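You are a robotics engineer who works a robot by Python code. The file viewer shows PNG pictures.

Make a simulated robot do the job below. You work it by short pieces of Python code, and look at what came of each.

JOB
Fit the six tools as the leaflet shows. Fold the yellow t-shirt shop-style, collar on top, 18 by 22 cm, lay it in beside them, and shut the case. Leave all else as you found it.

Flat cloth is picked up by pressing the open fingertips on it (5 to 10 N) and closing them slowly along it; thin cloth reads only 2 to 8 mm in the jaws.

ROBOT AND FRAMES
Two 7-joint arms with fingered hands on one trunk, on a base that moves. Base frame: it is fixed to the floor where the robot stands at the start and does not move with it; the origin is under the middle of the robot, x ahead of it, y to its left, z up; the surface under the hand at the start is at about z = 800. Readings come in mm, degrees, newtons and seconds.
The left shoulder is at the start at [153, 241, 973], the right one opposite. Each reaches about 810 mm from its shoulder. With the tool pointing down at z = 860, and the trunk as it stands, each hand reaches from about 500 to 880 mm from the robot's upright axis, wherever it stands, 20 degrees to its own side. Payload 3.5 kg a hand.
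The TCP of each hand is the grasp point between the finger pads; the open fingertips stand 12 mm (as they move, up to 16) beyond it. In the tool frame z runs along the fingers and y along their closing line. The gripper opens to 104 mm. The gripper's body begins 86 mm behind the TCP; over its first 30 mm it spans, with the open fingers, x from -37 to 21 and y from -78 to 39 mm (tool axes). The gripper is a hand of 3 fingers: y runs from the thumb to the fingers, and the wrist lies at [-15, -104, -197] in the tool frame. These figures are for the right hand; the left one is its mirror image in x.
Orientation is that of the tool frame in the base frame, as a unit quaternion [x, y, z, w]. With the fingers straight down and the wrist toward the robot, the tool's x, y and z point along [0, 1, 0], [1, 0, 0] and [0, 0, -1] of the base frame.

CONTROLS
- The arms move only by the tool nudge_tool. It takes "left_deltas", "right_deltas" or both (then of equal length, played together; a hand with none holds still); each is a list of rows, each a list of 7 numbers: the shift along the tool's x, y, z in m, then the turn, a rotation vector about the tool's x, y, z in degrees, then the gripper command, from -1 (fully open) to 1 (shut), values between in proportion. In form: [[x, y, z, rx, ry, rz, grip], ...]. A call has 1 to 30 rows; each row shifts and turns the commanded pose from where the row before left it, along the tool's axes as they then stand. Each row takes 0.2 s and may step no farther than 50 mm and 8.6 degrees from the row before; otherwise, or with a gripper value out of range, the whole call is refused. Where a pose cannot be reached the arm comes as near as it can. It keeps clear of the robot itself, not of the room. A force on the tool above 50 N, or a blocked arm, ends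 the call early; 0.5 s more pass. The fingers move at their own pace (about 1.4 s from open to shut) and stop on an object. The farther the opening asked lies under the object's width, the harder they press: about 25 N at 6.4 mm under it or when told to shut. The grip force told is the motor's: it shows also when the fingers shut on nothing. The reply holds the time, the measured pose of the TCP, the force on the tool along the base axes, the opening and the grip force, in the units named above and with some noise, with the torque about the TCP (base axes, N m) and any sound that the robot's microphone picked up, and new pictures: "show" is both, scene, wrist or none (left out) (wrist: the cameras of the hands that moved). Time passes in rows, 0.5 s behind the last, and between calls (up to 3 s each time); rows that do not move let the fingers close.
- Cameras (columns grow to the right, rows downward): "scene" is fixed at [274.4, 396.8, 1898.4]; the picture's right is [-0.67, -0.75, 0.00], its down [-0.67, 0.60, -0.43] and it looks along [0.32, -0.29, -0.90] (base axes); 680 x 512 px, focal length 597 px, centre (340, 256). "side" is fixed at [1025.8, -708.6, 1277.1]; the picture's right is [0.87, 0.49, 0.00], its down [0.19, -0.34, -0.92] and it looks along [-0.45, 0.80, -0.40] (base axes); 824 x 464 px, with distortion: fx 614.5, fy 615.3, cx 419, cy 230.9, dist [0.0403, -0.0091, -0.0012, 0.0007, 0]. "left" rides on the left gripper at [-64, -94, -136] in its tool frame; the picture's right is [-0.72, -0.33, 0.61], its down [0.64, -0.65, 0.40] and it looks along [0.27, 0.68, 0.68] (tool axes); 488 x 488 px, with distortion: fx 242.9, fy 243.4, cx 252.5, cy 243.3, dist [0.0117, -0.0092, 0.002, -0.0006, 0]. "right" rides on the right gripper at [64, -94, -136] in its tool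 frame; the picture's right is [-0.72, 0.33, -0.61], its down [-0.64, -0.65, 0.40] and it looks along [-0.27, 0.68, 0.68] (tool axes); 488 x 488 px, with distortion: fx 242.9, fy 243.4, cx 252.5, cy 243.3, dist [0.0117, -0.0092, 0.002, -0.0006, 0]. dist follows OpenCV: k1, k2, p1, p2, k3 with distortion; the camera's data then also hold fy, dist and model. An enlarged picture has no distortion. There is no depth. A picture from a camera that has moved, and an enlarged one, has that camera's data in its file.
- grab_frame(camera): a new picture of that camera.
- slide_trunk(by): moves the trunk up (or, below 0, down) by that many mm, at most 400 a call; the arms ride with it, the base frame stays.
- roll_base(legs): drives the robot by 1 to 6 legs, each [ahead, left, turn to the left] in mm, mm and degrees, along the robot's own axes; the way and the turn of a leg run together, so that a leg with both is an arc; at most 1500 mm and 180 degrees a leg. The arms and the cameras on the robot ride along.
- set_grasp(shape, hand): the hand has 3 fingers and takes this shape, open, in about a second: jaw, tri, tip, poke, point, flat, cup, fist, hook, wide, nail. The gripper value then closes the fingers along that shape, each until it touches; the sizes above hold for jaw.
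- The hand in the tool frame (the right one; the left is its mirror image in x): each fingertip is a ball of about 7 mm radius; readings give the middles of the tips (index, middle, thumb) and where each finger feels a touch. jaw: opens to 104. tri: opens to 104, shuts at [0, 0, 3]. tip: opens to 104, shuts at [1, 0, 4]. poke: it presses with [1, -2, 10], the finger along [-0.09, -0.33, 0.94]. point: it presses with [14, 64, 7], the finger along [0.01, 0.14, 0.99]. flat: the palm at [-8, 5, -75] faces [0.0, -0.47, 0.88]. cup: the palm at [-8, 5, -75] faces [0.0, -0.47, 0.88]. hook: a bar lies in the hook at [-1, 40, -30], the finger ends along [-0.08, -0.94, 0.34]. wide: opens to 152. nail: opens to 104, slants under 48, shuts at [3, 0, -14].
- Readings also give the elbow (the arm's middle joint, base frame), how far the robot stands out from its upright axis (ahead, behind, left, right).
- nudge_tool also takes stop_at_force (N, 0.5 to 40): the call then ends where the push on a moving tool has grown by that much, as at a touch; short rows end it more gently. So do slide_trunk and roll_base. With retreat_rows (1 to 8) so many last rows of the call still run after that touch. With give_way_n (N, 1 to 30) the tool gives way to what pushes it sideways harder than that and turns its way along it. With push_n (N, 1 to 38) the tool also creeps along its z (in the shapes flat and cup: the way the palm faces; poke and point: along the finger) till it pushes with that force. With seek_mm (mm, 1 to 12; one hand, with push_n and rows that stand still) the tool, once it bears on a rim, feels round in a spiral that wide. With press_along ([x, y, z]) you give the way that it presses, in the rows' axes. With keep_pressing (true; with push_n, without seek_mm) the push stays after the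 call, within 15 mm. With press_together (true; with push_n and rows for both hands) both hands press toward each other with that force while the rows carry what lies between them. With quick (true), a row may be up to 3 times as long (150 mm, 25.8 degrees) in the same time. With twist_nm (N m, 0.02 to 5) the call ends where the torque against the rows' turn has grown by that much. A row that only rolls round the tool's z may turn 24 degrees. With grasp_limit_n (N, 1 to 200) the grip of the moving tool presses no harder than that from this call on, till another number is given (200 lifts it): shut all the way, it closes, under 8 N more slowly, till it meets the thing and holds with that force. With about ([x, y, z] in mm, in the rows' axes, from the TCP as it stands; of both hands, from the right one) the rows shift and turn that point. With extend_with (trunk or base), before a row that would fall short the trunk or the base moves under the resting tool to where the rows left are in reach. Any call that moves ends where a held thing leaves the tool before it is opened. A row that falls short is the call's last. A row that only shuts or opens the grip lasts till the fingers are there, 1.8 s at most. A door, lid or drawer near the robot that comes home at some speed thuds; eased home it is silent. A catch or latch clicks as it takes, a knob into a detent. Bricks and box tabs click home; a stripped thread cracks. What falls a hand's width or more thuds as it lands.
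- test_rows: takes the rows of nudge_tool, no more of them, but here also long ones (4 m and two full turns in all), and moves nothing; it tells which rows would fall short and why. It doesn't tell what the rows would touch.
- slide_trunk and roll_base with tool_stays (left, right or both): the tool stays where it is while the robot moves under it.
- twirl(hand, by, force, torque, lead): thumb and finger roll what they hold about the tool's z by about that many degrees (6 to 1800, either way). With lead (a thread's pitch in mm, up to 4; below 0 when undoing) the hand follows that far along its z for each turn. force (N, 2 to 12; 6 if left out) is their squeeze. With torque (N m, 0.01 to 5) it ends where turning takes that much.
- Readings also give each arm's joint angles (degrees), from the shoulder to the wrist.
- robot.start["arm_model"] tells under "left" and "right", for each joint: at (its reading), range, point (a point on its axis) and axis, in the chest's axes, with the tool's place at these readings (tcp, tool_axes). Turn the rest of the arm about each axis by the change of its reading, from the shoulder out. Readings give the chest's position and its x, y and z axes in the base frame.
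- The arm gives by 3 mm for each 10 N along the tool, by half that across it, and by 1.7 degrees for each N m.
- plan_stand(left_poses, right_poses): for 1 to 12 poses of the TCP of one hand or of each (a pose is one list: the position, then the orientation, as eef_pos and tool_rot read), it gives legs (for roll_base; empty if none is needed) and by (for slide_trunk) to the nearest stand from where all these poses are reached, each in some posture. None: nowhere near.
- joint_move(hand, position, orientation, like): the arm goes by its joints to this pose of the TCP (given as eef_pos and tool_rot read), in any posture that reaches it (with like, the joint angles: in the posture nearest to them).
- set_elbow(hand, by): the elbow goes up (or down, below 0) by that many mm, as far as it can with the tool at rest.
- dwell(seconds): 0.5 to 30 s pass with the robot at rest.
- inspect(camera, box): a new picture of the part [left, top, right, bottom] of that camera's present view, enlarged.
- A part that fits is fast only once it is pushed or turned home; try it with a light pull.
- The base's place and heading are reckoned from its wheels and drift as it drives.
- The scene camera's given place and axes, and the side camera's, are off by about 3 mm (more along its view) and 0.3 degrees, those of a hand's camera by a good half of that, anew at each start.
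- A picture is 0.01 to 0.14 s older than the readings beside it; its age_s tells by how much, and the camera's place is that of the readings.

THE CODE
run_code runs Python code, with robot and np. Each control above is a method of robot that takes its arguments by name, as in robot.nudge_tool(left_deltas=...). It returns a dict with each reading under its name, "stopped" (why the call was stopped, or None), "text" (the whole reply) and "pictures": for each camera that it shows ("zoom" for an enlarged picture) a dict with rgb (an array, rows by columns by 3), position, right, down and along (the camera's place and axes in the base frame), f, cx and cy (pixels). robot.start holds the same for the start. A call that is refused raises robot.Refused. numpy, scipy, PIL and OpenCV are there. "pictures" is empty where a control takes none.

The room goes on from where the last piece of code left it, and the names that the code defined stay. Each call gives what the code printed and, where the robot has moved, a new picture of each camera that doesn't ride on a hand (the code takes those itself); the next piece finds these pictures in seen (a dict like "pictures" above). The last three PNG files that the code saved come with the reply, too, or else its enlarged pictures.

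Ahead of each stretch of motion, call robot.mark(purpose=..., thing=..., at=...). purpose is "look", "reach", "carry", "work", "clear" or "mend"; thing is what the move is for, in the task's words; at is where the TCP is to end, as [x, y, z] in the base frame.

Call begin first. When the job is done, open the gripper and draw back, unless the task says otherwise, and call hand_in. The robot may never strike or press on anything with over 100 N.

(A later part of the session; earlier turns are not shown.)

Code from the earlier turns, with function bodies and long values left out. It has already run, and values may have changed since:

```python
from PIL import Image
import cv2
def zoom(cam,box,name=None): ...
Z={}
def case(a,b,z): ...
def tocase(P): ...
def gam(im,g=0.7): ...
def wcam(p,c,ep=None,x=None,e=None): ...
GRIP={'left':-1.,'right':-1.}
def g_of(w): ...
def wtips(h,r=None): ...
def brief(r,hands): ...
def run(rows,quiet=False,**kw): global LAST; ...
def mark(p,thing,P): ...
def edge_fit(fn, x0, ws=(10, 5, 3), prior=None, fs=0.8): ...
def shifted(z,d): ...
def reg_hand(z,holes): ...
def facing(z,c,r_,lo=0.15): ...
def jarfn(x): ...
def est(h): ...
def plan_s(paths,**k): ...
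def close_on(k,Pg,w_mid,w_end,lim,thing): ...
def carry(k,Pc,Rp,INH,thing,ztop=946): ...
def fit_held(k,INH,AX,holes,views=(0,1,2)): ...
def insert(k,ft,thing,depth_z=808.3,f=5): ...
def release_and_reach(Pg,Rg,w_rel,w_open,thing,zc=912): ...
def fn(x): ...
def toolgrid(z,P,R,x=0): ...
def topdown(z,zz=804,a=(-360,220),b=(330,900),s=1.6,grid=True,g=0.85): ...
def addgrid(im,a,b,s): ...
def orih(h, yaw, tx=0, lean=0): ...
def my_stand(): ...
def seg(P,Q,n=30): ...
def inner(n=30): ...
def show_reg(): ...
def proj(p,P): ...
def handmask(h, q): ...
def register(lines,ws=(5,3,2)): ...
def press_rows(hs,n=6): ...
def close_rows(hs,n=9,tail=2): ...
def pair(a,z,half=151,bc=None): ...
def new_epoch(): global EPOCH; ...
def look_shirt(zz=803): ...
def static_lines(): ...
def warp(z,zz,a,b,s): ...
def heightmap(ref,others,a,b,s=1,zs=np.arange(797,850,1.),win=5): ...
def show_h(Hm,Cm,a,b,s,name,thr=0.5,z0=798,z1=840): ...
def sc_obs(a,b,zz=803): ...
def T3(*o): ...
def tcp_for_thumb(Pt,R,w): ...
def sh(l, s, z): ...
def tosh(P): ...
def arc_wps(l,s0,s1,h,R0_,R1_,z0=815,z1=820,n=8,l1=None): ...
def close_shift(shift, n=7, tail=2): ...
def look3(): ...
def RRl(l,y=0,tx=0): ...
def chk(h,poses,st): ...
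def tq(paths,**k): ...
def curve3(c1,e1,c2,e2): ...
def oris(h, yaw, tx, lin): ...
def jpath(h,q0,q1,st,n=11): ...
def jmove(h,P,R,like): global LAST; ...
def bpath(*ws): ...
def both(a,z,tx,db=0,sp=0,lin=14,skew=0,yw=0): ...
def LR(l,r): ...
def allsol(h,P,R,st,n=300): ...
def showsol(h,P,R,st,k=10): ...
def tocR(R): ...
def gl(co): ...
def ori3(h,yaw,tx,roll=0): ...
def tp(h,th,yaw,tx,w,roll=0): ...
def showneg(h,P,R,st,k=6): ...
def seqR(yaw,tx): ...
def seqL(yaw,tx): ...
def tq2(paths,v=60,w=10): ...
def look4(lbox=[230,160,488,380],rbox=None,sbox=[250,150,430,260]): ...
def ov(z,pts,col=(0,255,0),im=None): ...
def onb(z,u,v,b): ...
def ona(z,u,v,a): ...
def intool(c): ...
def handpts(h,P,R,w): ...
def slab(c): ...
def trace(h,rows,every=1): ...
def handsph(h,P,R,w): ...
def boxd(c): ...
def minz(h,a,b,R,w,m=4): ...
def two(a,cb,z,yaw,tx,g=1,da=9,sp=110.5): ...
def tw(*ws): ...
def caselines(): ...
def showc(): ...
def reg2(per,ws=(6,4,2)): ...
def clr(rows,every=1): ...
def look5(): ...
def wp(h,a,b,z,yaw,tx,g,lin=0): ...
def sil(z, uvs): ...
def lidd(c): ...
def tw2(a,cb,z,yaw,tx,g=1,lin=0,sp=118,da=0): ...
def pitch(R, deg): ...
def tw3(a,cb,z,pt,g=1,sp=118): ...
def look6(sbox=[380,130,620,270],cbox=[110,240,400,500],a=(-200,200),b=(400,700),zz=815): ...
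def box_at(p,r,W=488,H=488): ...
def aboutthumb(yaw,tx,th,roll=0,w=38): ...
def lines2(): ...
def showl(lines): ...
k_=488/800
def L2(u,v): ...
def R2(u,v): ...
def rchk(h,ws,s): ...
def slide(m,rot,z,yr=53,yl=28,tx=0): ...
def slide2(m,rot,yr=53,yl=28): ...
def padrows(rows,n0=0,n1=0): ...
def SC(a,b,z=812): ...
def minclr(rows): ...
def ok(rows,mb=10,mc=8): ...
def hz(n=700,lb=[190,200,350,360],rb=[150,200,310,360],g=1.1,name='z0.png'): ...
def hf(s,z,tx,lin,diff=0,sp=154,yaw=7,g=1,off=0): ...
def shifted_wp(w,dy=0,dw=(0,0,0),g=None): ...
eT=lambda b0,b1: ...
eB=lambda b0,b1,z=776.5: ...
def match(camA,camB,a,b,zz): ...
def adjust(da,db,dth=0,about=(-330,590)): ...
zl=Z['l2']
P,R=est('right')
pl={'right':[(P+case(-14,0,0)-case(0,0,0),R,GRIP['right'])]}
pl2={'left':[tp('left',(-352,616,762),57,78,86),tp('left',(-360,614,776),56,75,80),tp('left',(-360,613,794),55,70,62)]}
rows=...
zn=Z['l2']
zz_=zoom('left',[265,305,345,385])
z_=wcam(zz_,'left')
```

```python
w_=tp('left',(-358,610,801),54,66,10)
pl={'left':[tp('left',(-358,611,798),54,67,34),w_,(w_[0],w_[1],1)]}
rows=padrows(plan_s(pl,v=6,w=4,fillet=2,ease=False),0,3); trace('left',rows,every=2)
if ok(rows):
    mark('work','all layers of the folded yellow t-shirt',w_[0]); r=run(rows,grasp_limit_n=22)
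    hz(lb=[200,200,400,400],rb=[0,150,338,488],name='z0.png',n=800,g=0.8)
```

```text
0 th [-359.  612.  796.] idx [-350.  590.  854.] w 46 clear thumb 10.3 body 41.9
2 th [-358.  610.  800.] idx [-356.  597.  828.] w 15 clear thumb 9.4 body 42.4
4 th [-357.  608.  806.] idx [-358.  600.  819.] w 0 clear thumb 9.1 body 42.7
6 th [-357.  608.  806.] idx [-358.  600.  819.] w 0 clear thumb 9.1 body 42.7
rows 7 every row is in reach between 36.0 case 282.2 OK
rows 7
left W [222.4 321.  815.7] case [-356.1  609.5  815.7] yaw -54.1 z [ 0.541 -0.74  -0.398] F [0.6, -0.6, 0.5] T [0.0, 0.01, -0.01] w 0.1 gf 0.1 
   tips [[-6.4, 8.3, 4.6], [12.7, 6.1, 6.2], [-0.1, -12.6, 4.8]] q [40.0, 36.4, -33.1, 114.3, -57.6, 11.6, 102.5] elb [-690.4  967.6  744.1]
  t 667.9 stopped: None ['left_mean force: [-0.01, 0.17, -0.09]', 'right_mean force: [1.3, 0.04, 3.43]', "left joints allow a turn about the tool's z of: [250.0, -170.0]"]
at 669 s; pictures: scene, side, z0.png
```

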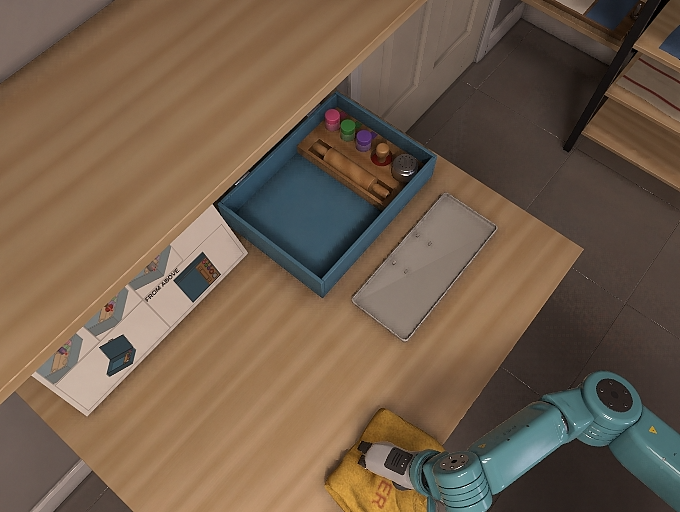

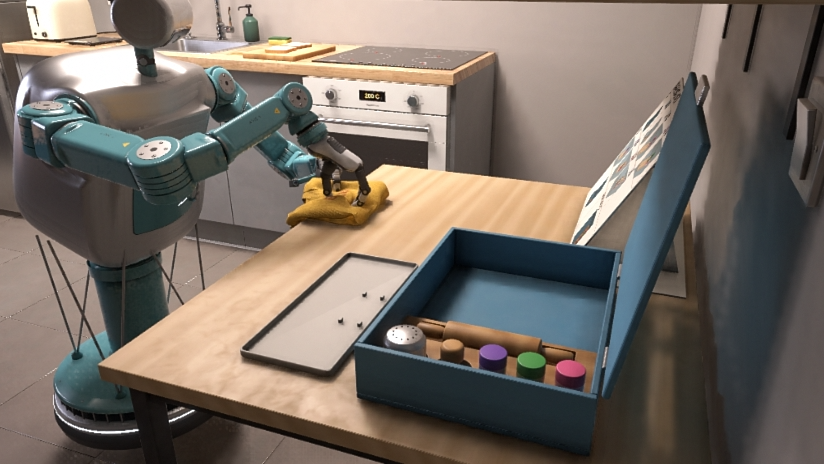

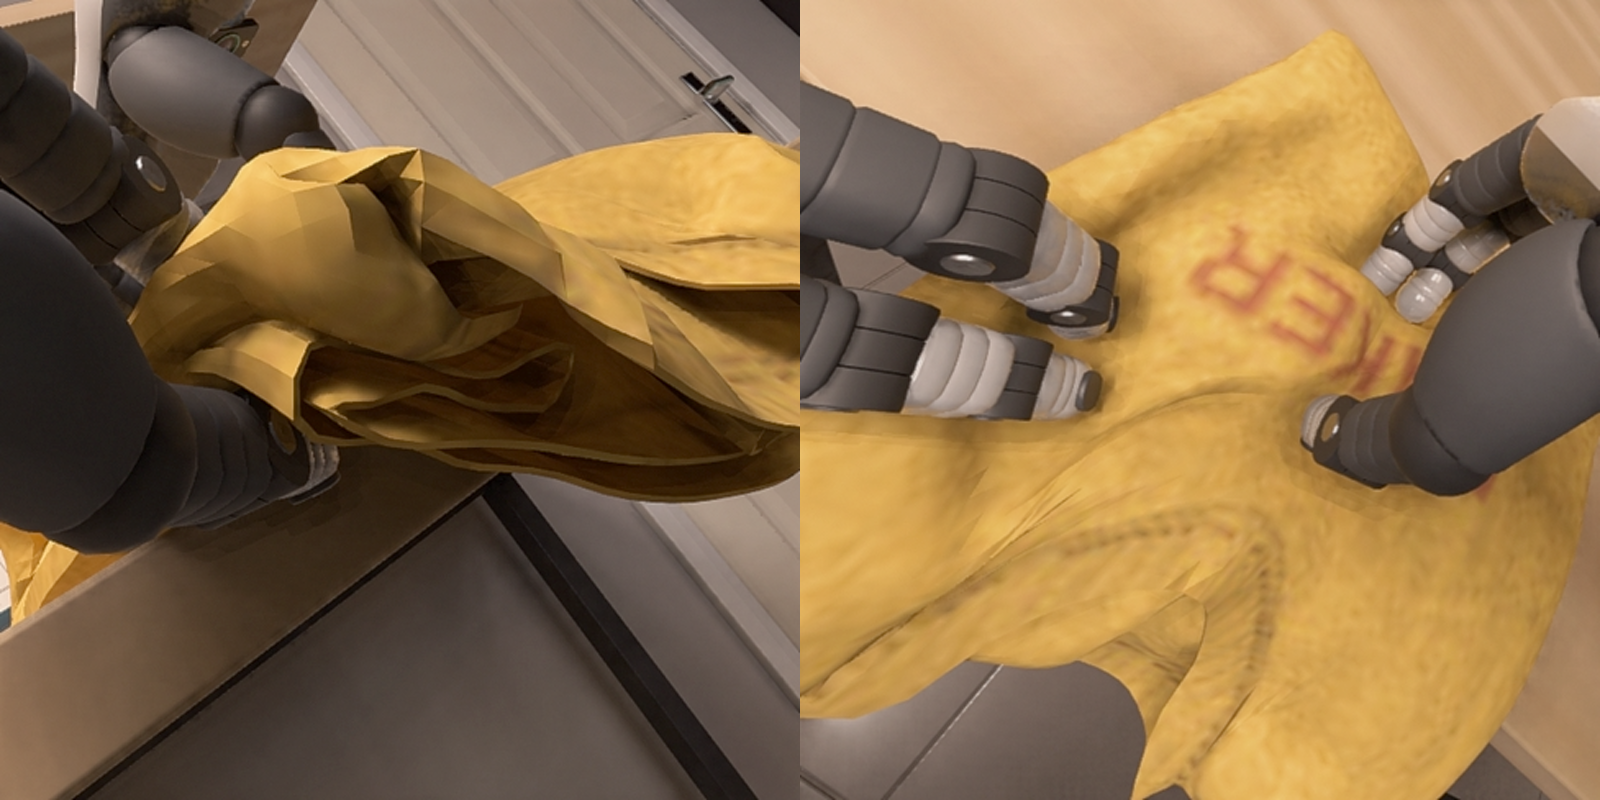

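```python
P,R=est('right')
pl={'right':[(P+np.array([0,0,32.]),R,g_of(50)),wp('right',-312,505,890,22,10,g_of(56)),wp('right',-362,440,875,50,36,g_of(62)),tp('right',(-388,408,812),60,55,66),tp('right',(-385,402,788),60,63,72)]}
rows=plan_s(pl,v=30,w=7,fillet=20); trace('right',rows,every=2)
if ok(rows):
    mark('reach','all layers of the folded yellow t-shirt',pl['right'][-1][0]); r=run(rows); brief(r,['left'])
    look6(sbox=[255,165,405,250],cbox=[280,350,500,512],a=(-430,-130),b=(420,700),zz=820)
    Image.fromarray(topdown(Z['sc'],815,a=(-430,-130),b=(400,700),s=3)).save('zc.png')
    hz(lb=[200,200,488,488],rb=[80,190,280,390],name='z0.png',n=800,g=0.8)
```

```text
0 th [-327.  542.  832.] idx [-258.  558.  828.] w 55 clear thumb 25.4 body 117.6
2 th [-336.  515.  865.] idx [-272.  539.  870.] w 53 clear thumb 58.6 body 153.1
4 th [-350.  481.  875.] idx [-290.  517.  892.] w 57 clear thumb 68.6 body 158.8
6 th [-364.  454.  864.] idx [-311.  498.  893.] w 59 clear thumb 61.2 body 142.3
8 th [-376.  428.  853.] idx [-335.  478.  894.] w 61 clear thumb 56.4 body 124.7
10 th [-384.  414.  835.] idx [-354.  463.  888.] w 63 clear thumb 47.4 body 97.9
12 th [-387.  408.  811.] idx [-369.  451.  878.] w 66 clear thumb 39.3 body 68.0
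14 th [-385.  402.  788.] idx [-370.  439.  866.] w 72 clear thumb 36.2 body 56.5
rows 15 every row is in reach between 53.4 case 283.2 OK
rows 15
right W [231.1 125.2 828.4] case [-377.6  414.7  828.4] yaw 59.8 z [ 0.441  0.772 -0.457] F [-0.4, -1.3, -0.6] T [-0.03, 0.0, -0.01] w 69.5 gf 0.0 
   tips [[5.8, 42.1, 4.0], [-11.0, 43.7, 4.6], [-0.4, -43.5, 2.3]] q [33.3, 49.6, -18.1, 113.8, 139.7, -29.4, -81.4] elb [-726.7   96.5  783.8]
  t 675.4 stopped: None ["right joints allow a turn about the tool's z of: [60.0, -160.0]"]
left W [222.4 321.  815.8] case [-356.1  609.5  815.8] yaw -54.0 z [ 0.541 -0.741 -0.397] F [-0.4, -0.7, 1.0] T [-0.01, -0.02, -0.01] w 0.1 gf 21.7 
   tips [[-6.9, 4.5, 5.4], [12.5, 4.8, 5.9], [-0.9, -13.3, 3.9]] q [39.8, 36.3, -32.9, 114.2, -57.6, 11.8, 102.3] elb [-692.5  966.7  745.8]
  t 675.4 stopped: None ["right joints allow a turn about the tool's z of: [60.0, -160.0]"]
at 675 s; pictures: scene, side, zs.png, zc.png, z0.png
```

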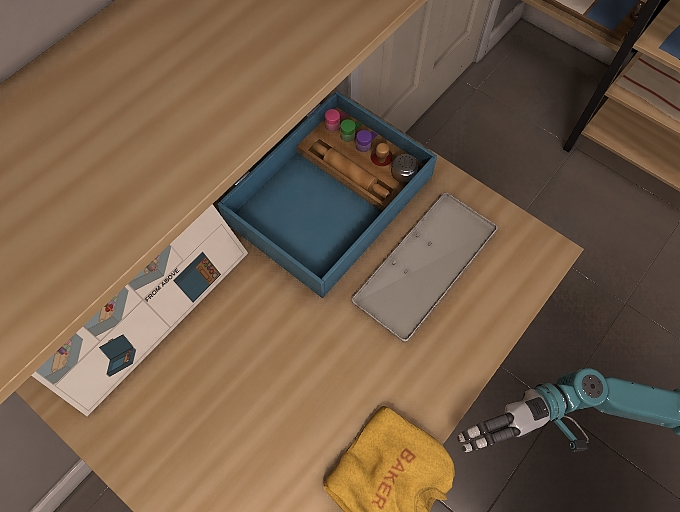

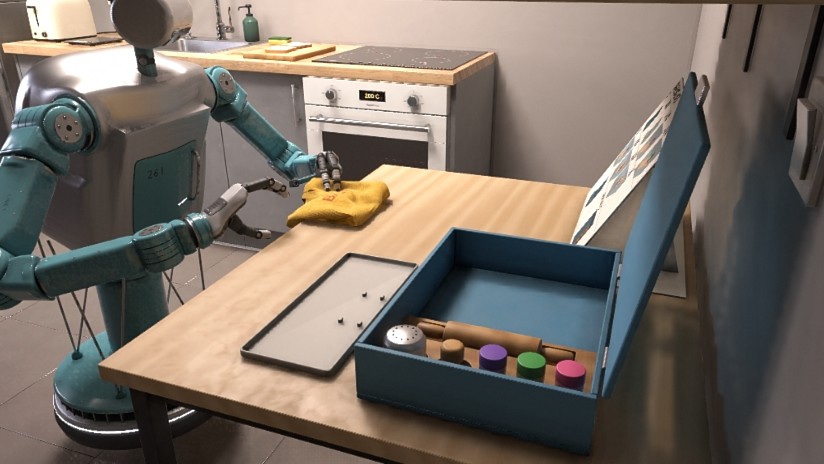

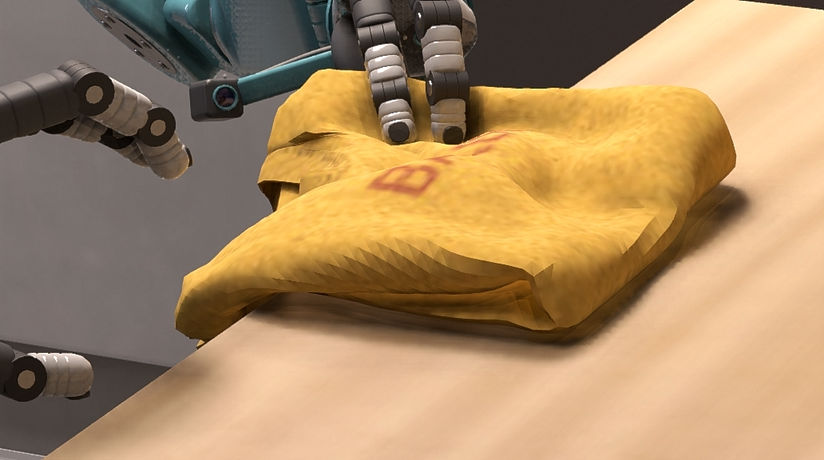

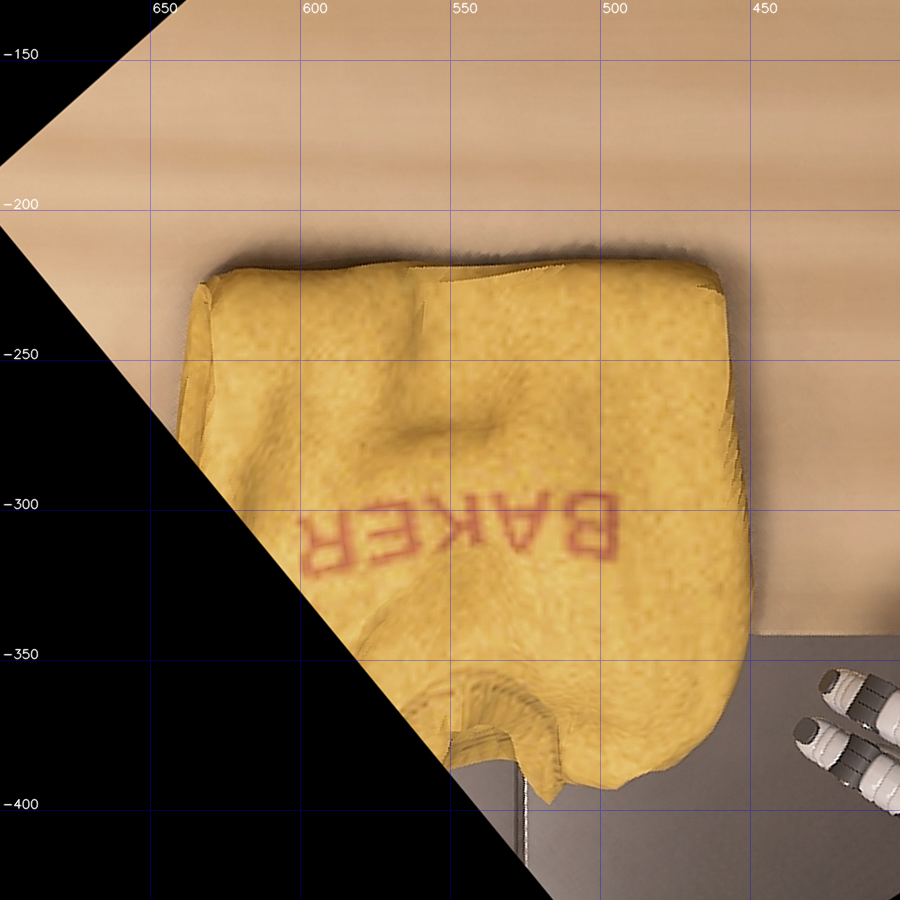

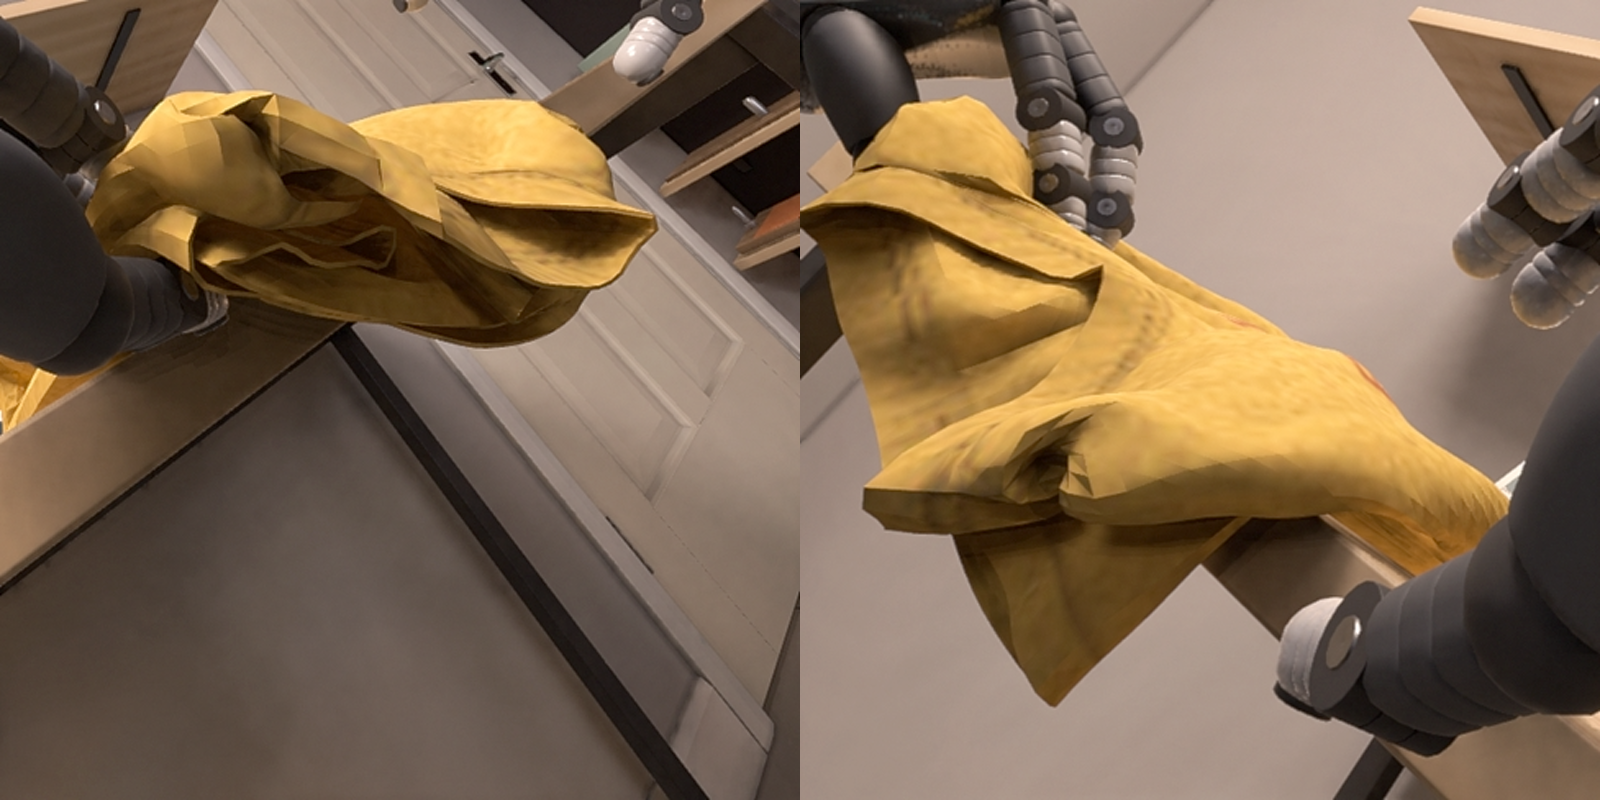

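```python
zn=Z['r2']; zr_prev=zn; print(tocase(zn['position']),[tocase(x).tolist() for x in wtips('right')])
print('crease/edge',ona(zn,445*k_,520*k_,-343), 'table lower edge',ona(zn,400*k_,566*k_,-342),ona(zn,480*k_,637*k_,-342))
for nm,(u,v) in {'corner':(253,706),'hem2':(215,650),'hem3':(160,540),'shoulder':(265,505),'tip':(63,490)}.items():
    print(nm,[onb(zn,u*k_,v*k_,b_).tolist() for b_ in (470,480,490,510)])
print('tip tri',T3((zn,63*k_,488*k_),(Z['l2'],657*k_,217*k_)))
pl={'right':[tp('right',(-364,420,768),60,72,80),tp('right',(-341,455,759.5),58,78,86),tp('right',(-337,494,759.5),57,79,86)]}
rows=plan_s(pl,v=16,w=6,fillet=12); trace('right',rows); ok(rows)
```

```text
[-515.4  304.2  807.8] [[-371.2, 437.3, 864.0], [-356.0, 430.0, 865.1], [-386.2, 399.1, 788.6]]
crease/edge [-343.   474.8  788.8] table lower edge [-342.   478.6  774.9] [-342.   446.9  776. ]
corner [[-360.0, 470.0, 740.6], [-350.7, 480.0, 736.5], [-341.3, 490.0, 732.4], [-322.6, 510.0, 724.3]]
hem2 [[-376.9, 470.0, 747.9], [-368.6, 480.0, 744.3], [-360.2, 490.0, 740.6], [-343.5, 510.0, 733.4]]
hem3 [[-402.6, 470.0, 761.7], [-395.8, 480.0, 758.9], [-389.0, 490.0, 756.1], [-375.4, 510.0, 750.5]]
shoulder [[-389.5, 470.0, 774.8], [-381.9, 480.0, 772.8], [-374.3, 490.0, 770.8], [-359.2, 510.0, 766.8]]
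tip [[-423.3, 470.0, 762.6], [-417.7, 480.0, 759.9], [-412.2, 490.0, 757.2], [-401.0, 510.0, 751.7]]
tip tri (array([-402.5,  507.3,  753.6]), [0.9, 0.9])
0 th [-379.  407.  782.] idx [-366.  442.  863.] w 74 clear thumb 30.2 body 48.9
1 th [-367.  418.  771.] idx [-357.  448.  860.] w 79 clear thumb 18.5 body 35.0
2 th [-357.  431.  765.] idx [-348.  457.  858.] w 82 clear thumb 10.6 body 25.4
3 th [-347.  445.  762.] idx [-340.  469.  858.] w 84 clear thumb 7.0 body 17.0
4 th [-341.  461.  760.] idx [-335.  481.  858.] w 86 clear thumb 7.0 body 12.1
5 th [-339.  476.  760.] idx [-333.  496.  858.] w 86 clear thumb 6.2 body 10.8
6 th [-338.  489.  760.] idx [-332.  508.  859.] w 86 clear thumb 5.8 body 10.2
7 th [-337.  494.  760.] idx [-332.  513.  859.] w 86 clear thumb 5.7 body 9.9
rows 8 every row is in reach between 84.4 case 327.7 OK
at 675 s; pictures: scene, side
```

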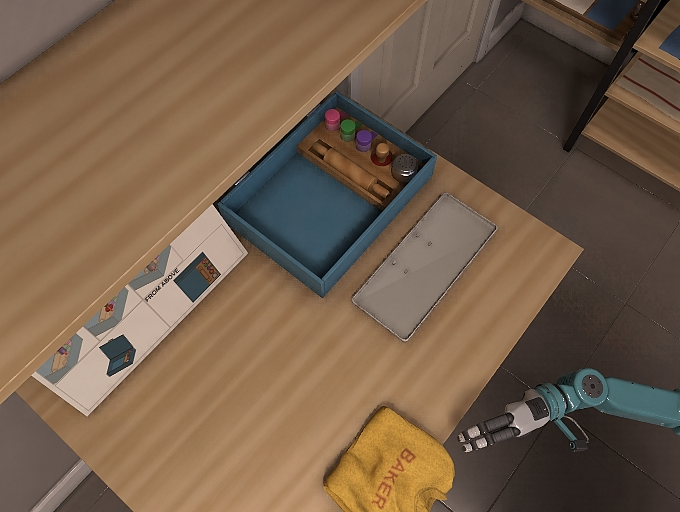

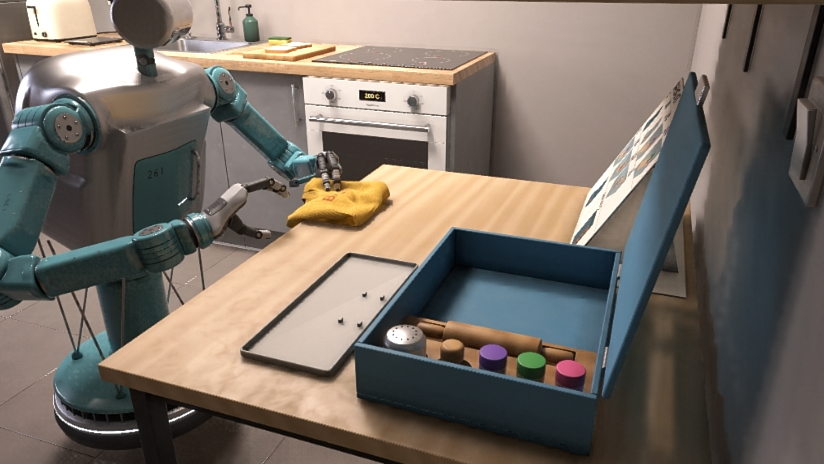

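```python
pl={'right':[tp('right',(-363,420,768),60,72,80),tp('right',(-338,452,759),58,78,86),tp('right',(-334.5,474,759),58,79,86),tp('right',(-337,493,759),57,79,86)]}
rows=plan_s(pl,v=14,w=6,fillet=10); trace('right',rows,every=2)
if ok(rows):
    mark('reach','all layers of the folded yellow t-shirt',pl['right'][-1][0]); r=run(rows)
    hz(lb=[200,200,488,488],rb=[80,210,280,410],name='z0.png',n=800,g=0.7)
```

```text
0 th [-380.  406.  782.] idx [-366.  441.  863.] w 74 clear thumb 30.9 body 49.7
2 th [-358.  426.  766.] idx [-349.  453.  858.] w 81 clear thumb 11.5 body 27.1
4 th [-340.  450.  760.] idx [-334.  472.  858.] w 86 clear thumb 6.4 body 11.0
6 th [-335.  478.  759.] idx [-330.  497.  858.] w 86 clear thumb 5.6 body 6.8
8 th [-337.  493.  759.] idx [-332.  512.  858.] w 86 clear thumb 6.2 body 9.9
rows 9 every row is in reach between 85.1 case 324.1 OK
rows 9
right W [260.6 214.8 809.2] case [-334.7  498.7  809.2] yaw 58.1 z [ 0.534  0.825 -0.187] F [-0.2, -0.4, 0.1] T [0.02, 0.01, 0.01] w 83.4 gf 0.0 
   tips [[6.3, 49.3, 4.7], [-10.6, 50.3, 4.8], [-0.1, -49.9, 2.3]] q [35.2, 20.1, -18.6, 98.3, 139.2, -36.0, -102.6] elb [-701.2  224.1  701.6]
  t 677.6 stopped: None ["right joints allow a turn about the tool's z of: [80.0, -320.0]"]
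at 678 s; pictures: scene, side, z0.png
```

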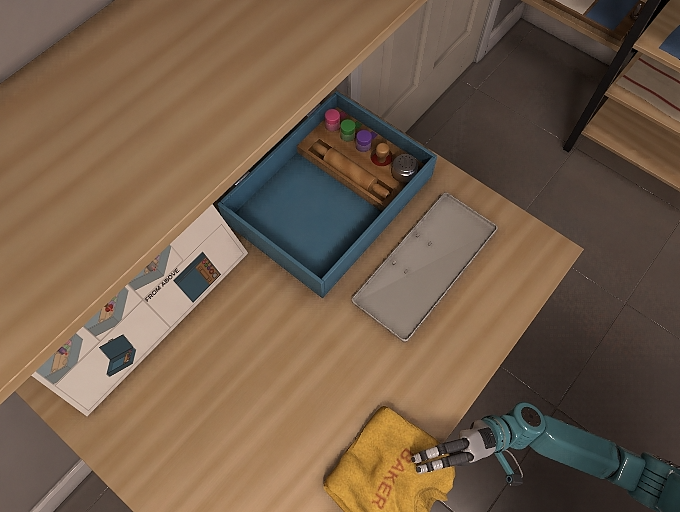

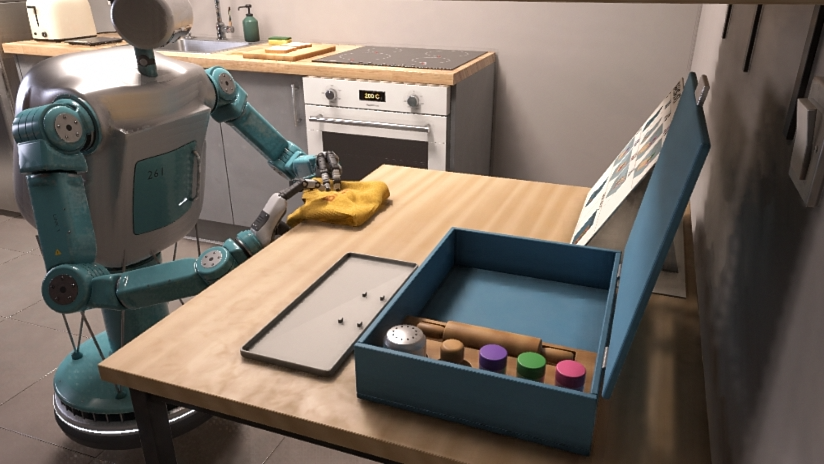

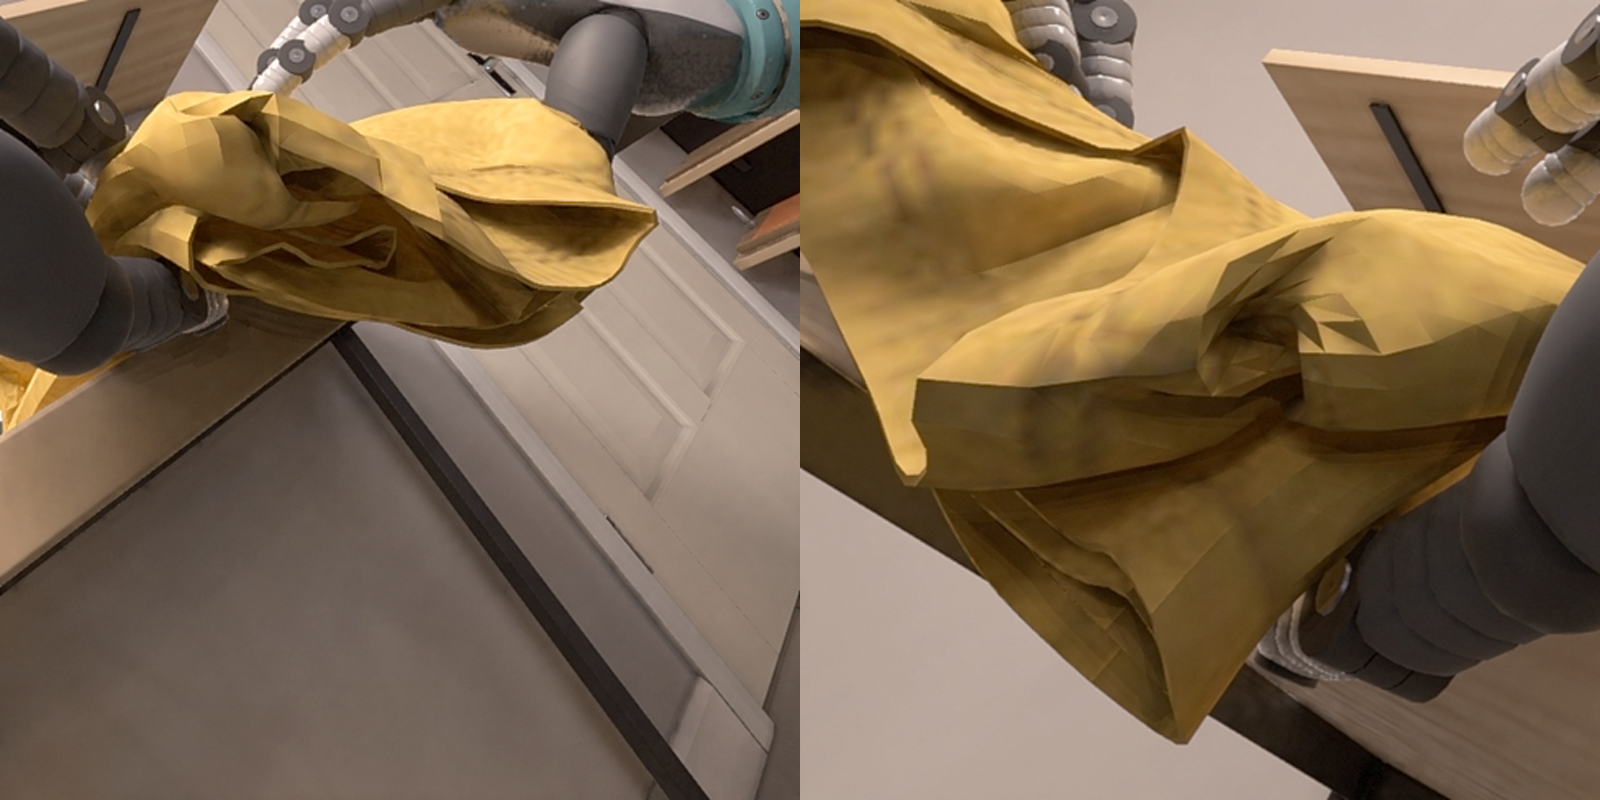

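```python
zn=Z['r2']
print('corner',T3((zr_prev,253*k_,706*k_),(zn,385*k_,742*k_)),'shoulder',T3((zr_prev,265*k_,505*k_),(zn,503*k_,418*k_)),[tocase(x).tolist() for x in wtips('right')])
pl2={'right':[tp('right',(-353,496,763),57,78,86),tp('right',(-363,497,778),56,75,82),tp('right',(-363,497,795),55,70,66)]}
rows=plan_s(pl2,v=8,w=5,fillet=6); trace('right',rows,every=2)
if ok(rows):
    mark('reach','all layers of the folded yellow t-shirt',pl2['right'][-1][0]); r=run(rows)
    hz(lb=[200,200,488,488],rb=[80,200,280,400],name='z0.png',n=800,g=0.7); zoom('side',[255,165,405,250],'zs.png')
```

```text
corner (array([-340.7,  495.2,  733.7]), [3.9, 3.9]) shoulder (array([-377.8,  482.9,  771.2]), [1.7, 1.7]) [[-332.6, 513.8, 856.7], [-318.3, 504.9, 857.7], [-338.4, 492.6, 759.7]]
0 th [-340.  495.  759.] idx [-335.  514.  858.] w 86 clear thumb 7.7 body 13.3
2 th [-354.  496.  765.] idx [-347.  517.  863.] w 86 clear thumb 8.5 body 26.6
4 th [-362.  497.  779.] idx [-353.  521.  872.] w 81 clear thumb 13.8 body 38.3
6 th [-363.  497.  795.] idx [-352.  523.  871.] w 66 clear thumb 14.3 body 43.5
rows 7 every row is in reach between 75.3 case 339.5 OK
rows 7
right W [236.7 217.9 835.4] case [-357.8  505.4  835.4] yaw 54.8 z [ 0.543  0.768 -0.34 ] F [-0.5, -0.5, 0.0] T [0.01, 0.01, 0.0] w 63.4 gf 0.1 
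   tips [[6.4, 40.3, 3.9], [-11.1, 41.2, 4.7], [0.1, -38.2, 2.1]] q [39.5, 35.7, -30.3, 114.6, 131.4, -13.9, -85.3] elb [-690.5  152.6  738.6]
  t 679.6 stopped: None ["right joints allow a turn about the tool's z of: [70.0, -300.0]"]
at 680 s; pictures: scene, side, z0.png, zs.png
```

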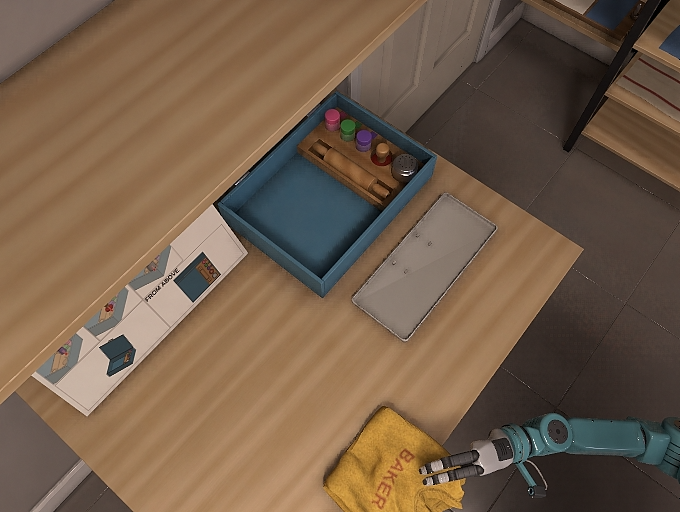

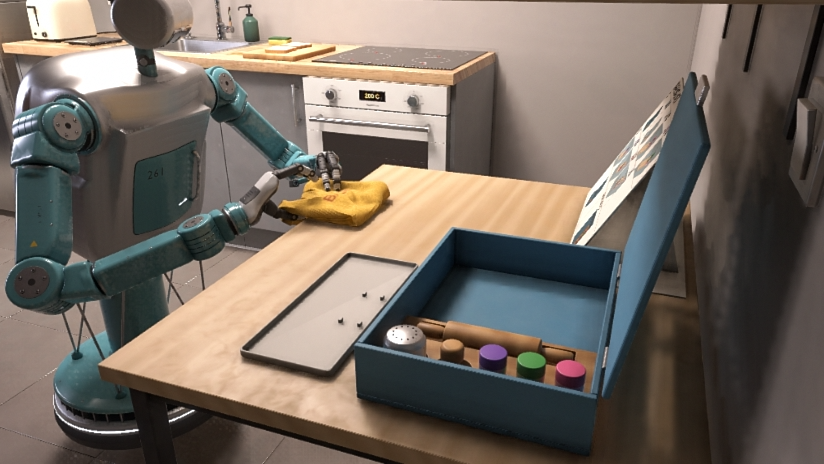

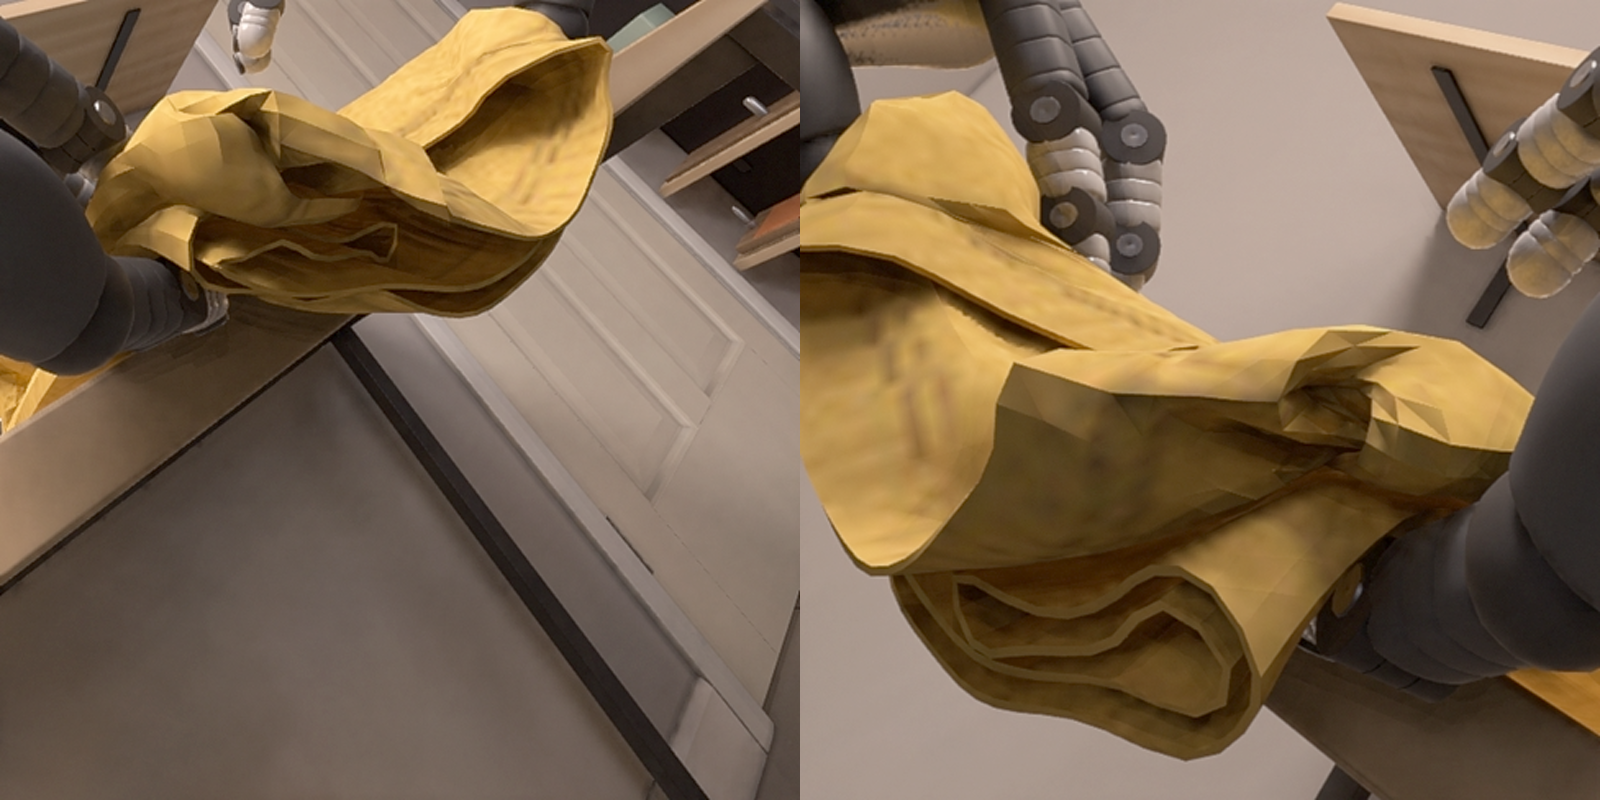

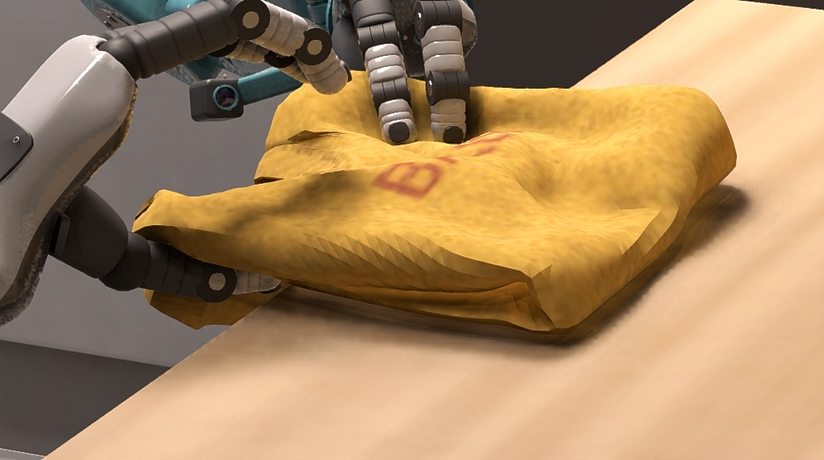

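```python
w_=tp('right',(-362,499,801),54,66,10)
pl={'right':[tp('right',(-362,499,798),54,67,34),w_,(w_[0],w_[1],1)]}
rows=padrows(plan_s(pl,v=6,w=4,fillet=2,ease=False),0,5); trace('right',rows,every=3)
if ok(rows):
    mark('work','all layers of the folded yellow t-shirt',w_[0]); r=run(rows,grasp_limit_n=22); brief(r,['left'])
    hz(lb=[200,200,488,488],rb=[80,200,280,400],name='z0.png',n=800,g=0.7); zoom('side',[255,165,405,250],'zs.png')
    print(tocase(est('right')[0]),tocase(est('left')[0]))
```

```text
0 th [-363.  498.  796.] idx [-354.  521.  860.] w 53 clear thumb 14.2 body 45.0
3 th [-362.  499.  801.] idx [-360.  512.  826.] w 13 clear thumb 13.4 body 46.5
6 th [-361.  501.  806.] idx [-362.  509.  819.] w 0 clear thumb 12.9 body 46.7
9 th [-361.  501.  806.] idx [-362.  509.  819.] w 0 clear thumb 12.9 body 46.7
rows 10 every row is in reach between 72.3 case 359.4 OK
rows 10
right W [234.4 211.4 815.6] case [-361.1  499.3  815.6] yaw 53.3 z [ 0.534  0.741 -0.407] F [0.3, 0.1, -0.3] T [0.0, 0.0, -0.02] w 0.0 gf 3.1 
   tips [[7.2, 4.6, 5.1], [-12.8, 5.6, 4.8], [-0.5, -14.9, 4.9]] q [40.2, 40.1, -33.8, 115.6, 129.9, -10.7, -82.3] elb [-693.4  135.5  754.2]
  t 682.9 stopped: None ['left_mean force: [0.17, -0.43, 1.74]', 'right_mean force: [-0.04, 0.14, -0.02]', "right joints allow a turn about the tool's z of: [70.0, -300.0]"]
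left W [222.4 321.  815.7] case [-356.1  609.5  815.7] yaw -54.2 z [ 0.541 -0.742 -0.397] F [0.1, -1.4, 1.7] T [-0.02, -0.02, 0.0] w 0.1 gf 22.3 
   tips [[-6.9, 4.5, 5.4], [12.5, 4.8, 5.9], [-0.9, -13.3, 3.9]] q [40.1, 36.5, -33.1, 114.4, -57.7, 11.6, 102.6] elb [-690.2  968.4  740.4]
  t 682.9 stopped: None ['left_mean force: [0.17, -0.43, 1.74]', 'right_mean force: [-0.04, 0.14, -0.02]', "right joints allow a turn about the tool's z of: [70.0, -300.0]"]
[-360.2  499.2  815.5] [-356.   609.6  816.3]
at 684 s; pictures: scene, side, z0.png, zs.png
```

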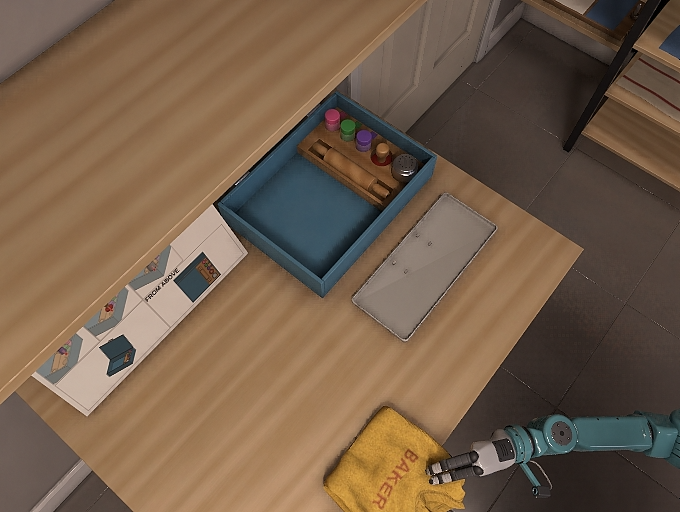

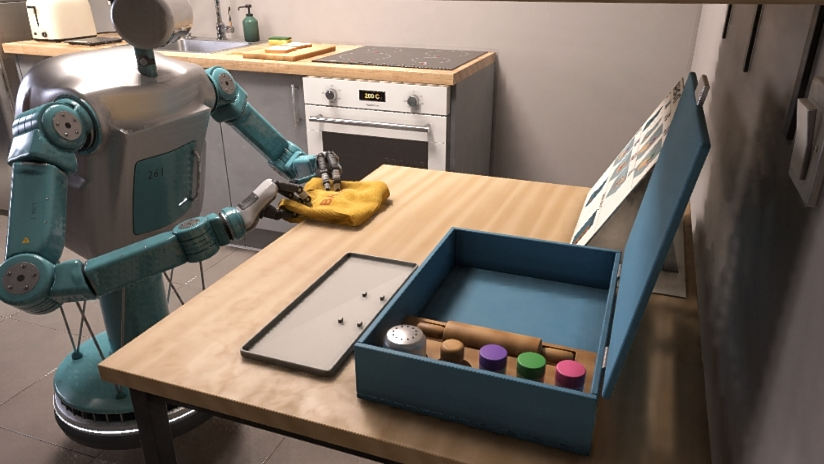

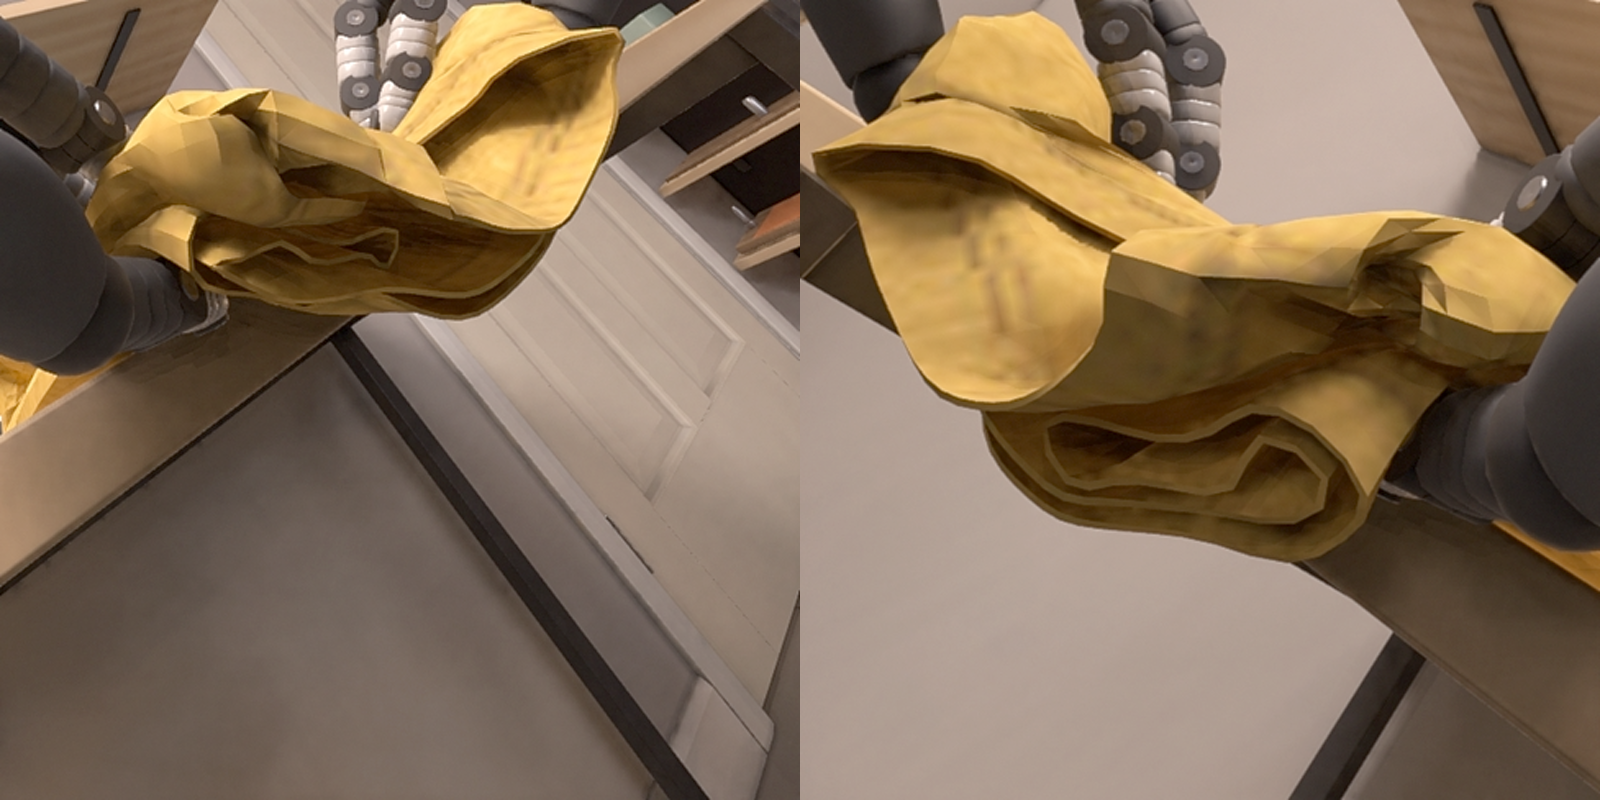

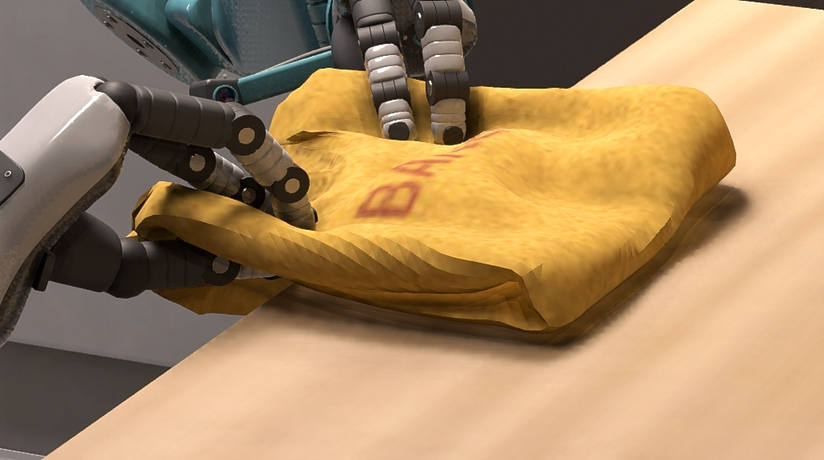

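```python
cb=554.4
def tw_(a,cb,z,yaw,tx,g=1,da=4,sp=110.4): return two(a-da/2,cb,z,yaw,tx,g,da,sp)
pl=tw(tw_(-348,cb,868,53,62),tw_(-310,cb,925,51,57),tw_(-275,cb,985,49,52),tw_(-262,cb,1058,48,50))
rows=plan_s(pl,v=22,w=5,fillet=25); rows=padrows(rows,2)
if ok(rows):
    mark('carry','folded yellow t-shirt',pl['right'][-1][0]); r=run(rows)
    look6(sbox=[270,50,550,250],cbox=[250,300,530,512],a=(-430,-130),b=(420,700),zz=820)
```

```text
rows 16 every row is in reach between 78.3 case 307.7 OK
rows 16
right W [ 329.4  227.8 1058.2] case [-264.8  500.9 1058.2] yaw 48.0 z [ 0.516  0.566 -0.642] F [0.6, -0.1, -0.3] T [0.01, 0.0, -0.02] w 0.0 gf 22.2 
   tips [[6.6, 3.4, 4.0], [-10.2, 5.6, 5.1], [-0.1, -14.3, 5.2]] q [152.4, 42.5, -120.2, 101.2, 151.0, 3.0, -32.9] elb [-598.9  135.8 1115.4]
left W [ 318.   334.2 1056.4] case [-259.6  607.9 1056.4] yaw -48.1 z [ 0.509 -0.57  -0.645] F [0.6, 0.1, -1.1] T [-0.02, 0.02, -0.02] w 0.1 gf 22.4 
   tips [[-7.0, 4.7, 4.0], [13.2, 3.2, 5.3], [-0.9, -13.3, 3.9]] q [149.2, 41.3, -116.6, 99.6, 1.5, -2.8, 115.5] elb [-590.1  979.8 1111.4]
  t 688.1 stopped: None ["left joints allow a turn about the tool's z of: [120.0, -200.0]", "right joints allow a turn about the tool's z of: [20.0, -150.0]"]
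at 688 s; pictures: scene, side, zs.png, zc.png, z0.png
```

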